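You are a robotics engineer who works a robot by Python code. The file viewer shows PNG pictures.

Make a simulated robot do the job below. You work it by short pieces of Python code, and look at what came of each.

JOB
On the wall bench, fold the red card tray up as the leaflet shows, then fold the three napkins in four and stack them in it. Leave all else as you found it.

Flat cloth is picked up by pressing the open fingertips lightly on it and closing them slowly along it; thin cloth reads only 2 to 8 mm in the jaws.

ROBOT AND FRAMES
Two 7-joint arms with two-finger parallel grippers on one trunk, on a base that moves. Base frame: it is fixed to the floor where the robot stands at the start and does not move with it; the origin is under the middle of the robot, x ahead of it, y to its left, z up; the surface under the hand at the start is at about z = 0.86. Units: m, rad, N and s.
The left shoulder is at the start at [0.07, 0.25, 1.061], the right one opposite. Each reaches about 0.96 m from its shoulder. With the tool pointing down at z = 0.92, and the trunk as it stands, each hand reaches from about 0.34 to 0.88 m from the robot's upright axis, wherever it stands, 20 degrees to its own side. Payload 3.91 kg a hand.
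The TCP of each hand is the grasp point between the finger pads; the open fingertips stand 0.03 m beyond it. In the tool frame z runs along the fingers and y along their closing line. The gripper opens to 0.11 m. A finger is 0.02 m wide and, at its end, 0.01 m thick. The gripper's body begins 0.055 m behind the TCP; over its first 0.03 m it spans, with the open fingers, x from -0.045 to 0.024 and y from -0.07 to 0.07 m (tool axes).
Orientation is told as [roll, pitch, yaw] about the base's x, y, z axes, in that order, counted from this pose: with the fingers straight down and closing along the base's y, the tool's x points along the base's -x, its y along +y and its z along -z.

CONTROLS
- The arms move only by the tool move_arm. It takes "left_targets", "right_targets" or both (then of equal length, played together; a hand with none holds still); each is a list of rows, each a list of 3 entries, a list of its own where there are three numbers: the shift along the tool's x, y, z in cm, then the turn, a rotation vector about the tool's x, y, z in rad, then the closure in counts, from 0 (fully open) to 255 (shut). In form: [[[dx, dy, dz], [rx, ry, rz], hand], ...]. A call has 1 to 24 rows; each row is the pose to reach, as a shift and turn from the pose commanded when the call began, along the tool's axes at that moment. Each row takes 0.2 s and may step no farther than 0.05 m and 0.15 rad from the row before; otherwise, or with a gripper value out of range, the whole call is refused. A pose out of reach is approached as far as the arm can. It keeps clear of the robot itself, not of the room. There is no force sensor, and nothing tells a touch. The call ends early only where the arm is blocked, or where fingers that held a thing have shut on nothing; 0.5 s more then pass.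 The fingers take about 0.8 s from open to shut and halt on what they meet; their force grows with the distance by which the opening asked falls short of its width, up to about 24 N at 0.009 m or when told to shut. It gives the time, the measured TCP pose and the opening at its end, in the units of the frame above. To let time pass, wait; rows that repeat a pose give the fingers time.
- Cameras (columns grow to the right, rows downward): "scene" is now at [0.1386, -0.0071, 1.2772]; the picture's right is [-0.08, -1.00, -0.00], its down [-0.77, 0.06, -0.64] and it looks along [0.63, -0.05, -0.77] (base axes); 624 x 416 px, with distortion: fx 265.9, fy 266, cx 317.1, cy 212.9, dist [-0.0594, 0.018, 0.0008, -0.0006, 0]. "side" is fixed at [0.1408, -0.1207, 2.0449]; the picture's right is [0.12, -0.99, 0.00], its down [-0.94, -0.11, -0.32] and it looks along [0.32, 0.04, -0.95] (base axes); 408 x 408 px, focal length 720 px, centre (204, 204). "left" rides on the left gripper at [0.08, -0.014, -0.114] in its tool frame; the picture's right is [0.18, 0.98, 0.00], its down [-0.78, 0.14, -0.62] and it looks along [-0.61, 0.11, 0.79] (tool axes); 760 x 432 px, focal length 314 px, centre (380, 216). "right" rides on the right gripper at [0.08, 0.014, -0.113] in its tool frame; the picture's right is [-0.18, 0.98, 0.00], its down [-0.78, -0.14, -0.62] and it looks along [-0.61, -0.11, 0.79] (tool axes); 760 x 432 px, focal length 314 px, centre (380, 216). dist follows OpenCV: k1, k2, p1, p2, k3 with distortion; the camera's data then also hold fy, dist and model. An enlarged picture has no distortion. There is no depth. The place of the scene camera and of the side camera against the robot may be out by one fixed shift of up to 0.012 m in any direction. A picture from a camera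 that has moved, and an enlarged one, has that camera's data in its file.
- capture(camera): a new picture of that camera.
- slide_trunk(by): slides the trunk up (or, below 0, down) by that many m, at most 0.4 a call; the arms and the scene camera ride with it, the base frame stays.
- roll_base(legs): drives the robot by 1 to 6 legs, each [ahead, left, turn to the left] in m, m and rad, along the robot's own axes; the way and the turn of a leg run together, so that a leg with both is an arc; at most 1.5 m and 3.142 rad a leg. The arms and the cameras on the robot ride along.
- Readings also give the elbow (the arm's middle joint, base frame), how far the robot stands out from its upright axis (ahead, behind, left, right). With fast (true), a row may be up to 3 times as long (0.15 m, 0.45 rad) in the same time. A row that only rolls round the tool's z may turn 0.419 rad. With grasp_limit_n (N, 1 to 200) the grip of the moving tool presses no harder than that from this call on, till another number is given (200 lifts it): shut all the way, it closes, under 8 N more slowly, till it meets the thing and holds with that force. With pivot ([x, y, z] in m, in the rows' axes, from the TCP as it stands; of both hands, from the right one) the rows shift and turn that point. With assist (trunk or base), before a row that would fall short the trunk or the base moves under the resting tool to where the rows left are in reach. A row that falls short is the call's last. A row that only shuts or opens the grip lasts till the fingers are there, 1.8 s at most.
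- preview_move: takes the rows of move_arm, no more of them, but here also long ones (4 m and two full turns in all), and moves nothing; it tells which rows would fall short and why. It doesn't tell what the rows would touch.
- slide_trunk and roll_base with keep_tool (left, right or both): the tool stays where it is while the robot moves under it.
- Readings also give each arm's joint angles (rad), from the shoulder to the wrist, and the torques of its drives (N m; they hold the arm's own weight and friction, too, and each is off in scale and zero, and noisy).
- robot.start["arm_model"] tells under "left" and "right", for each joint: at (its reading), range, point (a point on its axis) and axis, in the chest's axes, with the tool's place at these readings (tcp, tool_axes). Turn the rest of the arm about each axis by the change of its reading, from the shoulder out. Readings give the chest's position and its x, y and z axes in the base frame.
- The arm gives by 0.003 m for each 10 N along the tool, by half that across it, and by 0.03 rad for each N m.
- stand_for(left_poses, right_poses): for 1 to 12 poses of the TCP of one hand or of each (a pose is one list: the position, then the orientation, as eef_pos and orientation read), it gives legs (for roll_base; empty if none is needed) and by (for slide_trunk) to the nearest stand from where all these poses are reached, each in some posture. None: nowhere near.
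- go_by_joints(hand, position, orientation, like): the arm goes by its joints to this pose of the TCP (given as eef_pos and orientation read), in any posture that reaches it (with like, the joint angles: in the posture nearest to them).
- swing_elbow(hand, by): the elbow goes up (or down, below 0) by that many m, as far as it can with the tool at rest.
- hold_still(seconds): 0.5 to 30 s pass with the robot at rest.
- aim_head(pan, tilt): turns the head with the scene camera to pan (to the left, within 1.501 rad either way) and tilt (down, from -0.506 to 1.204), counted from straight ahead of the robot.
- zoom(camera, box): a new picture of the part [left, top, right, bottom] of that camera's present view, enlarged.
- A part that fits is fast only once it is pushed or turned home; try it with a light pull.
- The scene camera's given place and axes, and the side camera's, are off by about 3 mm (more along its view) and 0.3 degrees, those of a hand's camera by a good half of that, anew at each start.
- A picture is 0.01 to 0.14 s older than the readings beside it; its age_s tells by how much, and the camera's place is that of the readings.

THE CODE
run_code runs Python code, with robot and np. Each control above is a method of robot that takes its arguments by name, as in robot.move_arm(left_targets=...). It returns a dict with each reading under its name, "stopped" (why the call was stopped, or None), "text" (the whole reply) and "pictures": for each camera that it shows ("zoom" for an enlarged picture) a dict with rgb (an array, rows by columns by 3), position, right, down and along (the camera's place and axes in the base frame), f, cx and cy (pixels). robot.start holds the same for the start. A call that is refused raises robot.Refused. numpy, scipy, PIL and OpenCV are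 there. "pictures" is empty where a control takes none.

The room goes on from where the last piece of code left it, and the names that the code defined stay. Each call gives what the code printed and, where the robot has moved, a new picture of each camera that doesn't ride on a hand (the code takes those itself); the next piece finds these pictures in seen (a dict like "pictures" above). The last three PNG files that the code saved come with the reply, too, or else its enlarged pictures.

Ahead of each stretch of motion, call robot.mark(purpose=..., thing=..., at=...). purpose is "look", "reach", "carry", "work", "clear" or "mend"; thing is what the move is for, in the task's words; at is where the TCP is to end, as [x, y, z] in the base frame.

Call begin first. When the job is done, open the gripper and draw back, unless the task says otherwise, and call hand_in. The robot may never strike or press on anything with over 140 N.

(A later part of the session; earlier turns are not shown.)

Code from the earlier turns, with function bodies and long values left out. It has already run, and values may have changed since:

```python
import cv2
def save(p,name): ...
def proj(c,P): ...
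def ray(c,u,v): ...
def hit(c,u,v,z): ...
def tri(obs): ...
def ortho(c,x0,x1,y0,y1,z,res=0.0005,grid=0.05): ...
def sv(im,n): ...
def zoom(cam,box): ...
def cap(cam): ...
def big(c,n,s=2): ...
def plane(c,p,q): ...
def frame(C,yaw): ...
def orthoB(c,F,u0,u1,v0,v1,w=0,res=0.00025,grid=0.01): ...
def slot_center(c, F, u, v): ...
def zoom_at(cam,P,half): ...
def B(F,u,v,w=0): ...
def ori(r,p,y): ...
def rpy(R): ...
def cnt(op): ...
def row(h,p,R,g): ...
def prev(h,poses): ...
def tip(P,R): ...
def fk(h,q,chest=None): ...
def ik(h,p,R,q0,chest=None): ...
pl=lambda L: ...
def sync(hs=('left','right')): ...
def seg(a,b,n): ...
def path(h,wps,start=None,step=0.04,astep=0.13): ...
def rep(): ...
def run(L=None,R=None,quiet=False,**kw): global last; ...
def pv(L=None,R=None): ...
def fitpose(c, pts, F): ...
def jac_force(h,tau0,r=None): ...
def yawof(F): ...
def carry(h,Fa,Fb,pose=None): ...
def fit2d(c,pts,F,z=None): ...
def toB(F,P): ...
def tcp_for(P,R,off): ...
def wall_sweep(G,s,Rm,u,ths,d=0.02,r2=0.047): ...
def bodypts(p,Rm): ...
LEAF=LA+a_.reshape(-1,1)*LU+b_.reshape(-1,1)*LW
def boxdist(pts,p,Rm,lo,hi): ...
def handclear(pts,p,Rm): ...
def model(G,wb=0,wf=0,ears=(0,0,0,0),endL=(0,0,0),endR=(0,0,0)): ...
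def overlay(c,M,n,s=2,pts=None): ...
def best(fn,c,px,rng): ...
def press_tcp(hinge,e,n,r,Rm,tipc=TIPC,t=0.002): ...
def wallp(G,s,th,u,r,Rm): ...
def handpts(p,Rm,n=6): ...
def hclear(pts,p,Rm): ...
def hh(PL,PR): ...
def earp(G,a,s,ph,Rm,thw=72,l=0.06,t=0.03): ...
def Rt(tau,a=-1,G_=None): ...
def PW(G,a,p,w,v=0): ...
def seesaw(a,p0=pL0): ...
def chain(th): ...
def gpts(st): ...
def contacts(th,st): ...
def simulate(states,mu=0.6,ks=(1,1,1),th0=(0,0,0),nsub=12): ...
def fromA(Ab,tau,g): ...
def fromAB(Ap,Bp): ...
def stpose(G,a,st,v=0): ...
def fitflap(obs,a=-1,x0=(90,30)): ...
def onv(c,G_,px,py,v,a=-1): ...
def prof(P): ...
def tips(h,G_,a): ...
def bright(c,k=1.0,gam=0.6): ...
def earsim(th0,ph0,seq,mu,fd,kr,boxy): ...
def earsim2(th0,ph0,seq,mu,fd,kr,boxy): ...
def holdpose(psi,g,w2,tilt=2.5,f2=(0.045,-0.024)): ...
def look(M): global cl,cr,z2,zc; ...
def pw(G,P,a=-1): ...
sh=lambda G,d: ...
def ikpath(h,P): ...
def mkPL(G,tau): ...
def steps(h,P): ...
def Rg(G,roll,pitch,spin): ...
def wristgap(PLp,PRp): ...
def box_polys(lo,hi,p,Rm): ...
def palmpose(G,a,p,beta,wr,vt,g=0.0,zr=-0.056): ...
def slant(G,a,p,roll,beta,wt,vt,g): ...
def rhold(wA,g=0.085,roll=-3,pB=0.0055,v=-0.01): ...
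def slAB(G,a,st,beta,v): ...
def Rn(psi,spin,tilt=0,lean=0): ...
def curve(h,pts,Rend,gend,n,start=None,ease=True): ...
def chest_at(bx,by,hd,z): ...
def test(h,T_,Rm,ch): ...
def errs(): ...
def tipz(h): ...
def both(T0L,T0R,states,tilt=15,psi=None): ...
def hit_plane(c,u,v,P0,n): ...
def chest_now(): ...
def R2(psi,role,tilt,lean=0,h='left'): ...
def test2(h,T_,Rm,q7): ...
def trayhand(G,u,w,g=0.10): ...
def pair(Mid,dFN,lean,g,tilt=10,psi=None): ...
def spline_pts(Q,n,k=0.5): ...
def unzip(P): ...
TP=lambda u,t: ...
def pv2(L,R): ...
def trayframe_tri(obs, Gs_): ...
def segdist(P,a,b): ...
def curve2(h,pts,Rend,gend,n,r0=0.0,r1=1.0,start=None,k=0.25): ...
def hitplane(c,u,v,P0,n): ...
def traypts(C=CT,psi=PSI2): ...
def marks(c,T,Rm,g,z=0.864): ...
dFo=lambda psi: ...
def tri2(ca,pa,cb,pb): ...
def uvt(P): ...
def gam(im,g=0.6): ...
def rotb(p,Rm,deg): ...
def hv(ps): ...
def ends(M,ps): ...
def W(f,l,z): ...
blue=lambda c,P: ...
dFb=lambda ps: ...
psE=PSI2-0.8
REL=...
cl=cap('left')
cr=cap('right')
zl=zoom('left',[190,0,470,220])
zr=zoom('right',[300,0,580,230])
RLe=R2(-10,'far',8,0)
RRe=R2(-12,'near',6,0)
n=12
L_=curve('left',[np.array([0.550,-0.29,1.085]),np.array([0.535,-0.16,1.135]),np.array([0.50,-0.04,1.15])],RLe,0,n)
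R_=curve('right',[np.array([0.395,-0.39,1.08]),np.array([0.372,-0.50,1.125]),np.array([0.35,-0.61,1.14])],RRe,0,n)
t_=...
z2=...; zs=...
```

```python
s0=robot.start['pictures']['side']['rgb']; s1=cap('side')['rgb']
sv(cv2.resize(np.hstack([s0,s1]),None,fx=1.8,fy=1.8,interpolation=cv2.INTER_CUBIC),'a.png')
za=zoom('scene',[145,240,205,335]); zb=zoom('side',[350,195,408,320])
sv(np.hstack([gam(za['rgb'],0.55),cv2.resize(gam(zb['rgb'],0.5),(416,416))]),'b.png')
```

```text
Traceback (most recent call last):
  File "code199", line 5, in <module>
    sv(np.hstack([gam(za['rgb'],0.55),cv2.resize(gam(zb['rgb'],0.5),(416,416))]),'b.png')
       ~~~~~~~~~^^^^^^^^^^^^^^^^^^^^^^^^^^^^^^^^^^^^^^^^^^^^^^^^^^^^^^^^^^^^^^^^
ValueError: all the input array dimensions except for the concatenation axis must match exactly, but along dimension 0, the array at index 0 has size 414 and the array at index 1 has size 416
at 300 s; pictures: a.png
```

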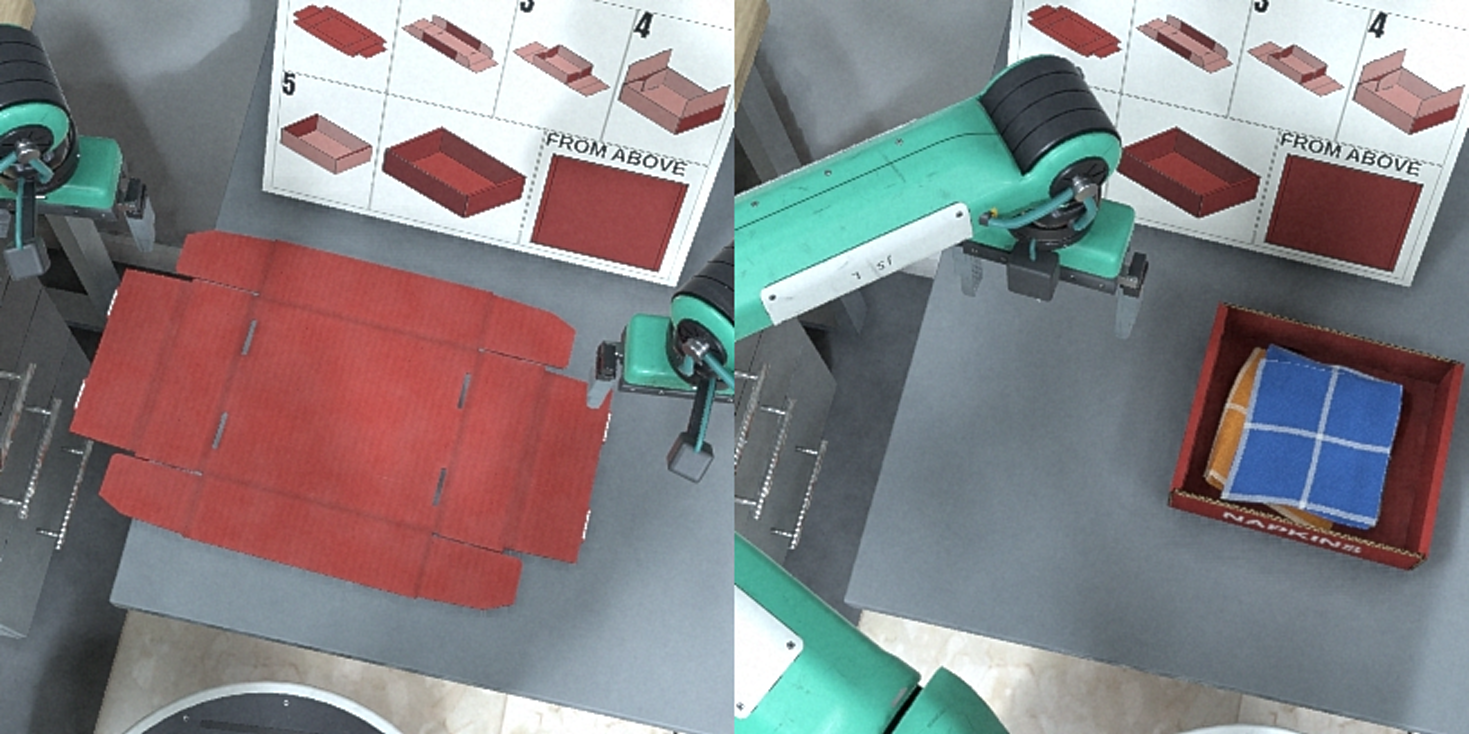

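```python
sv(cv2.resize(gam(za['rgb'],0.55),None,fx=2,fy=2,interpolation=cv2.INTER_CUBIC),'a.png')
sv(cv2.resize(gam(zb['rgb'],0.5),None,fx=2,fy=2,interpolation=cv2.INTER_CUBIC),'b.png')
```

```text
at 300 s; pictures: a.png, b.png
```

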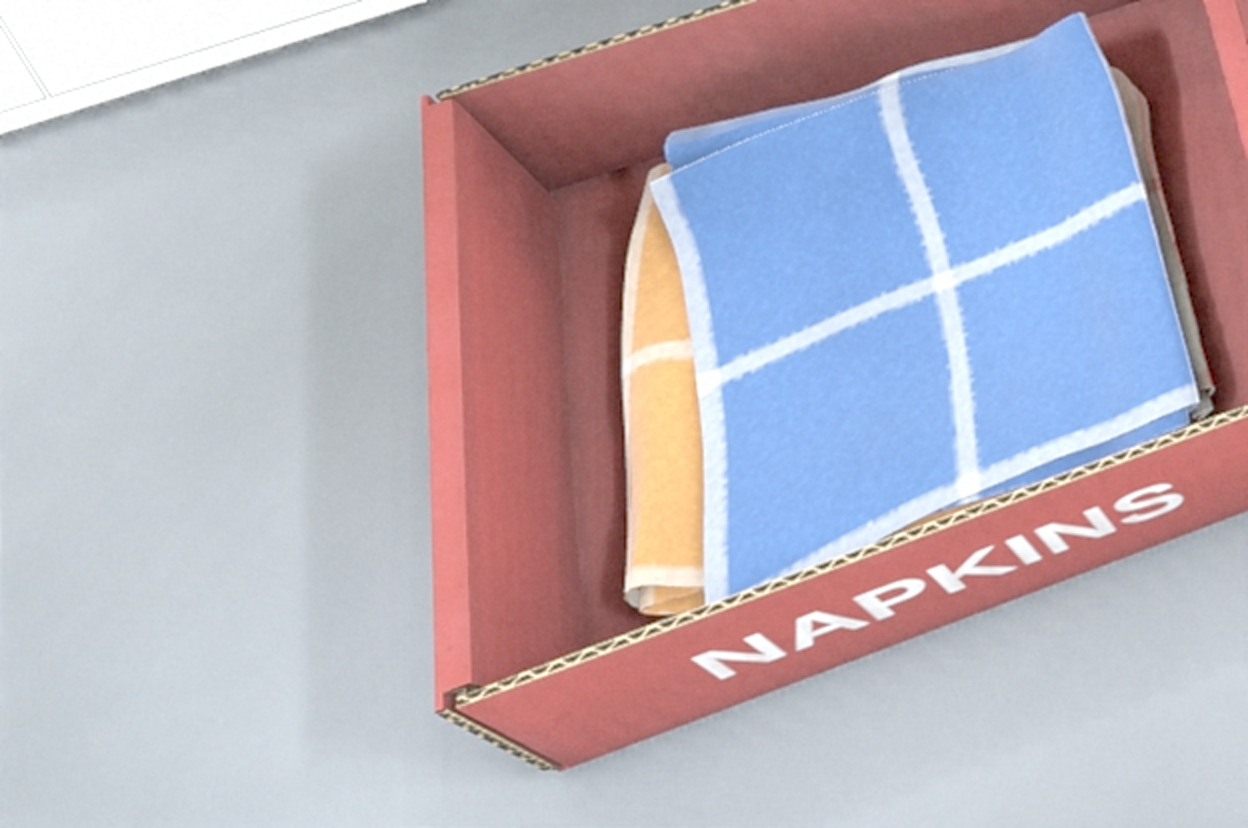

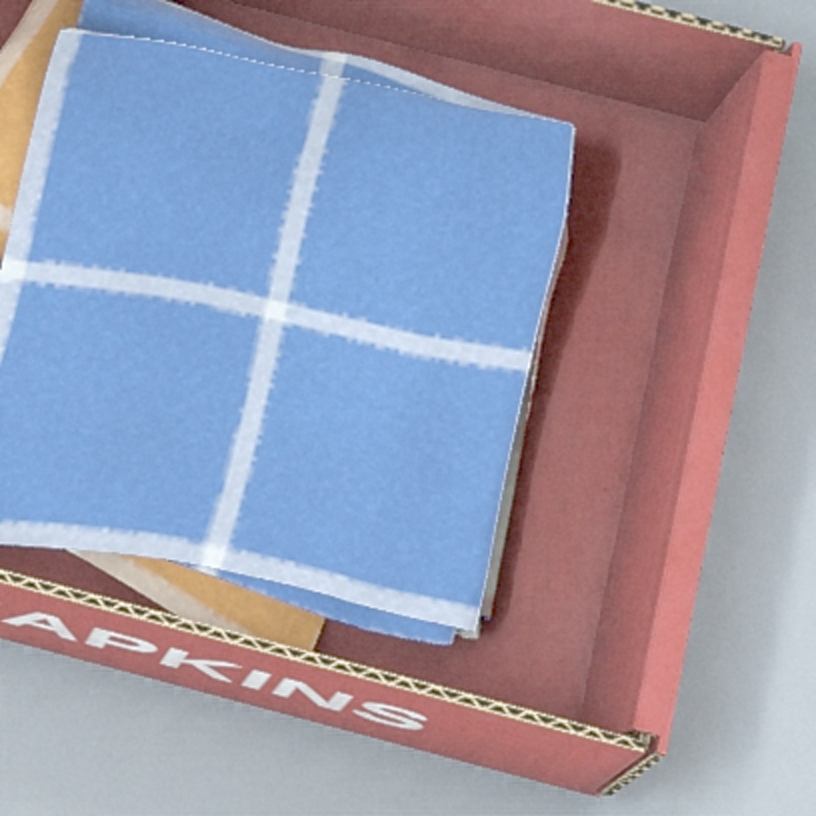

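Request:
hand_in()

```text
Handed in.
```

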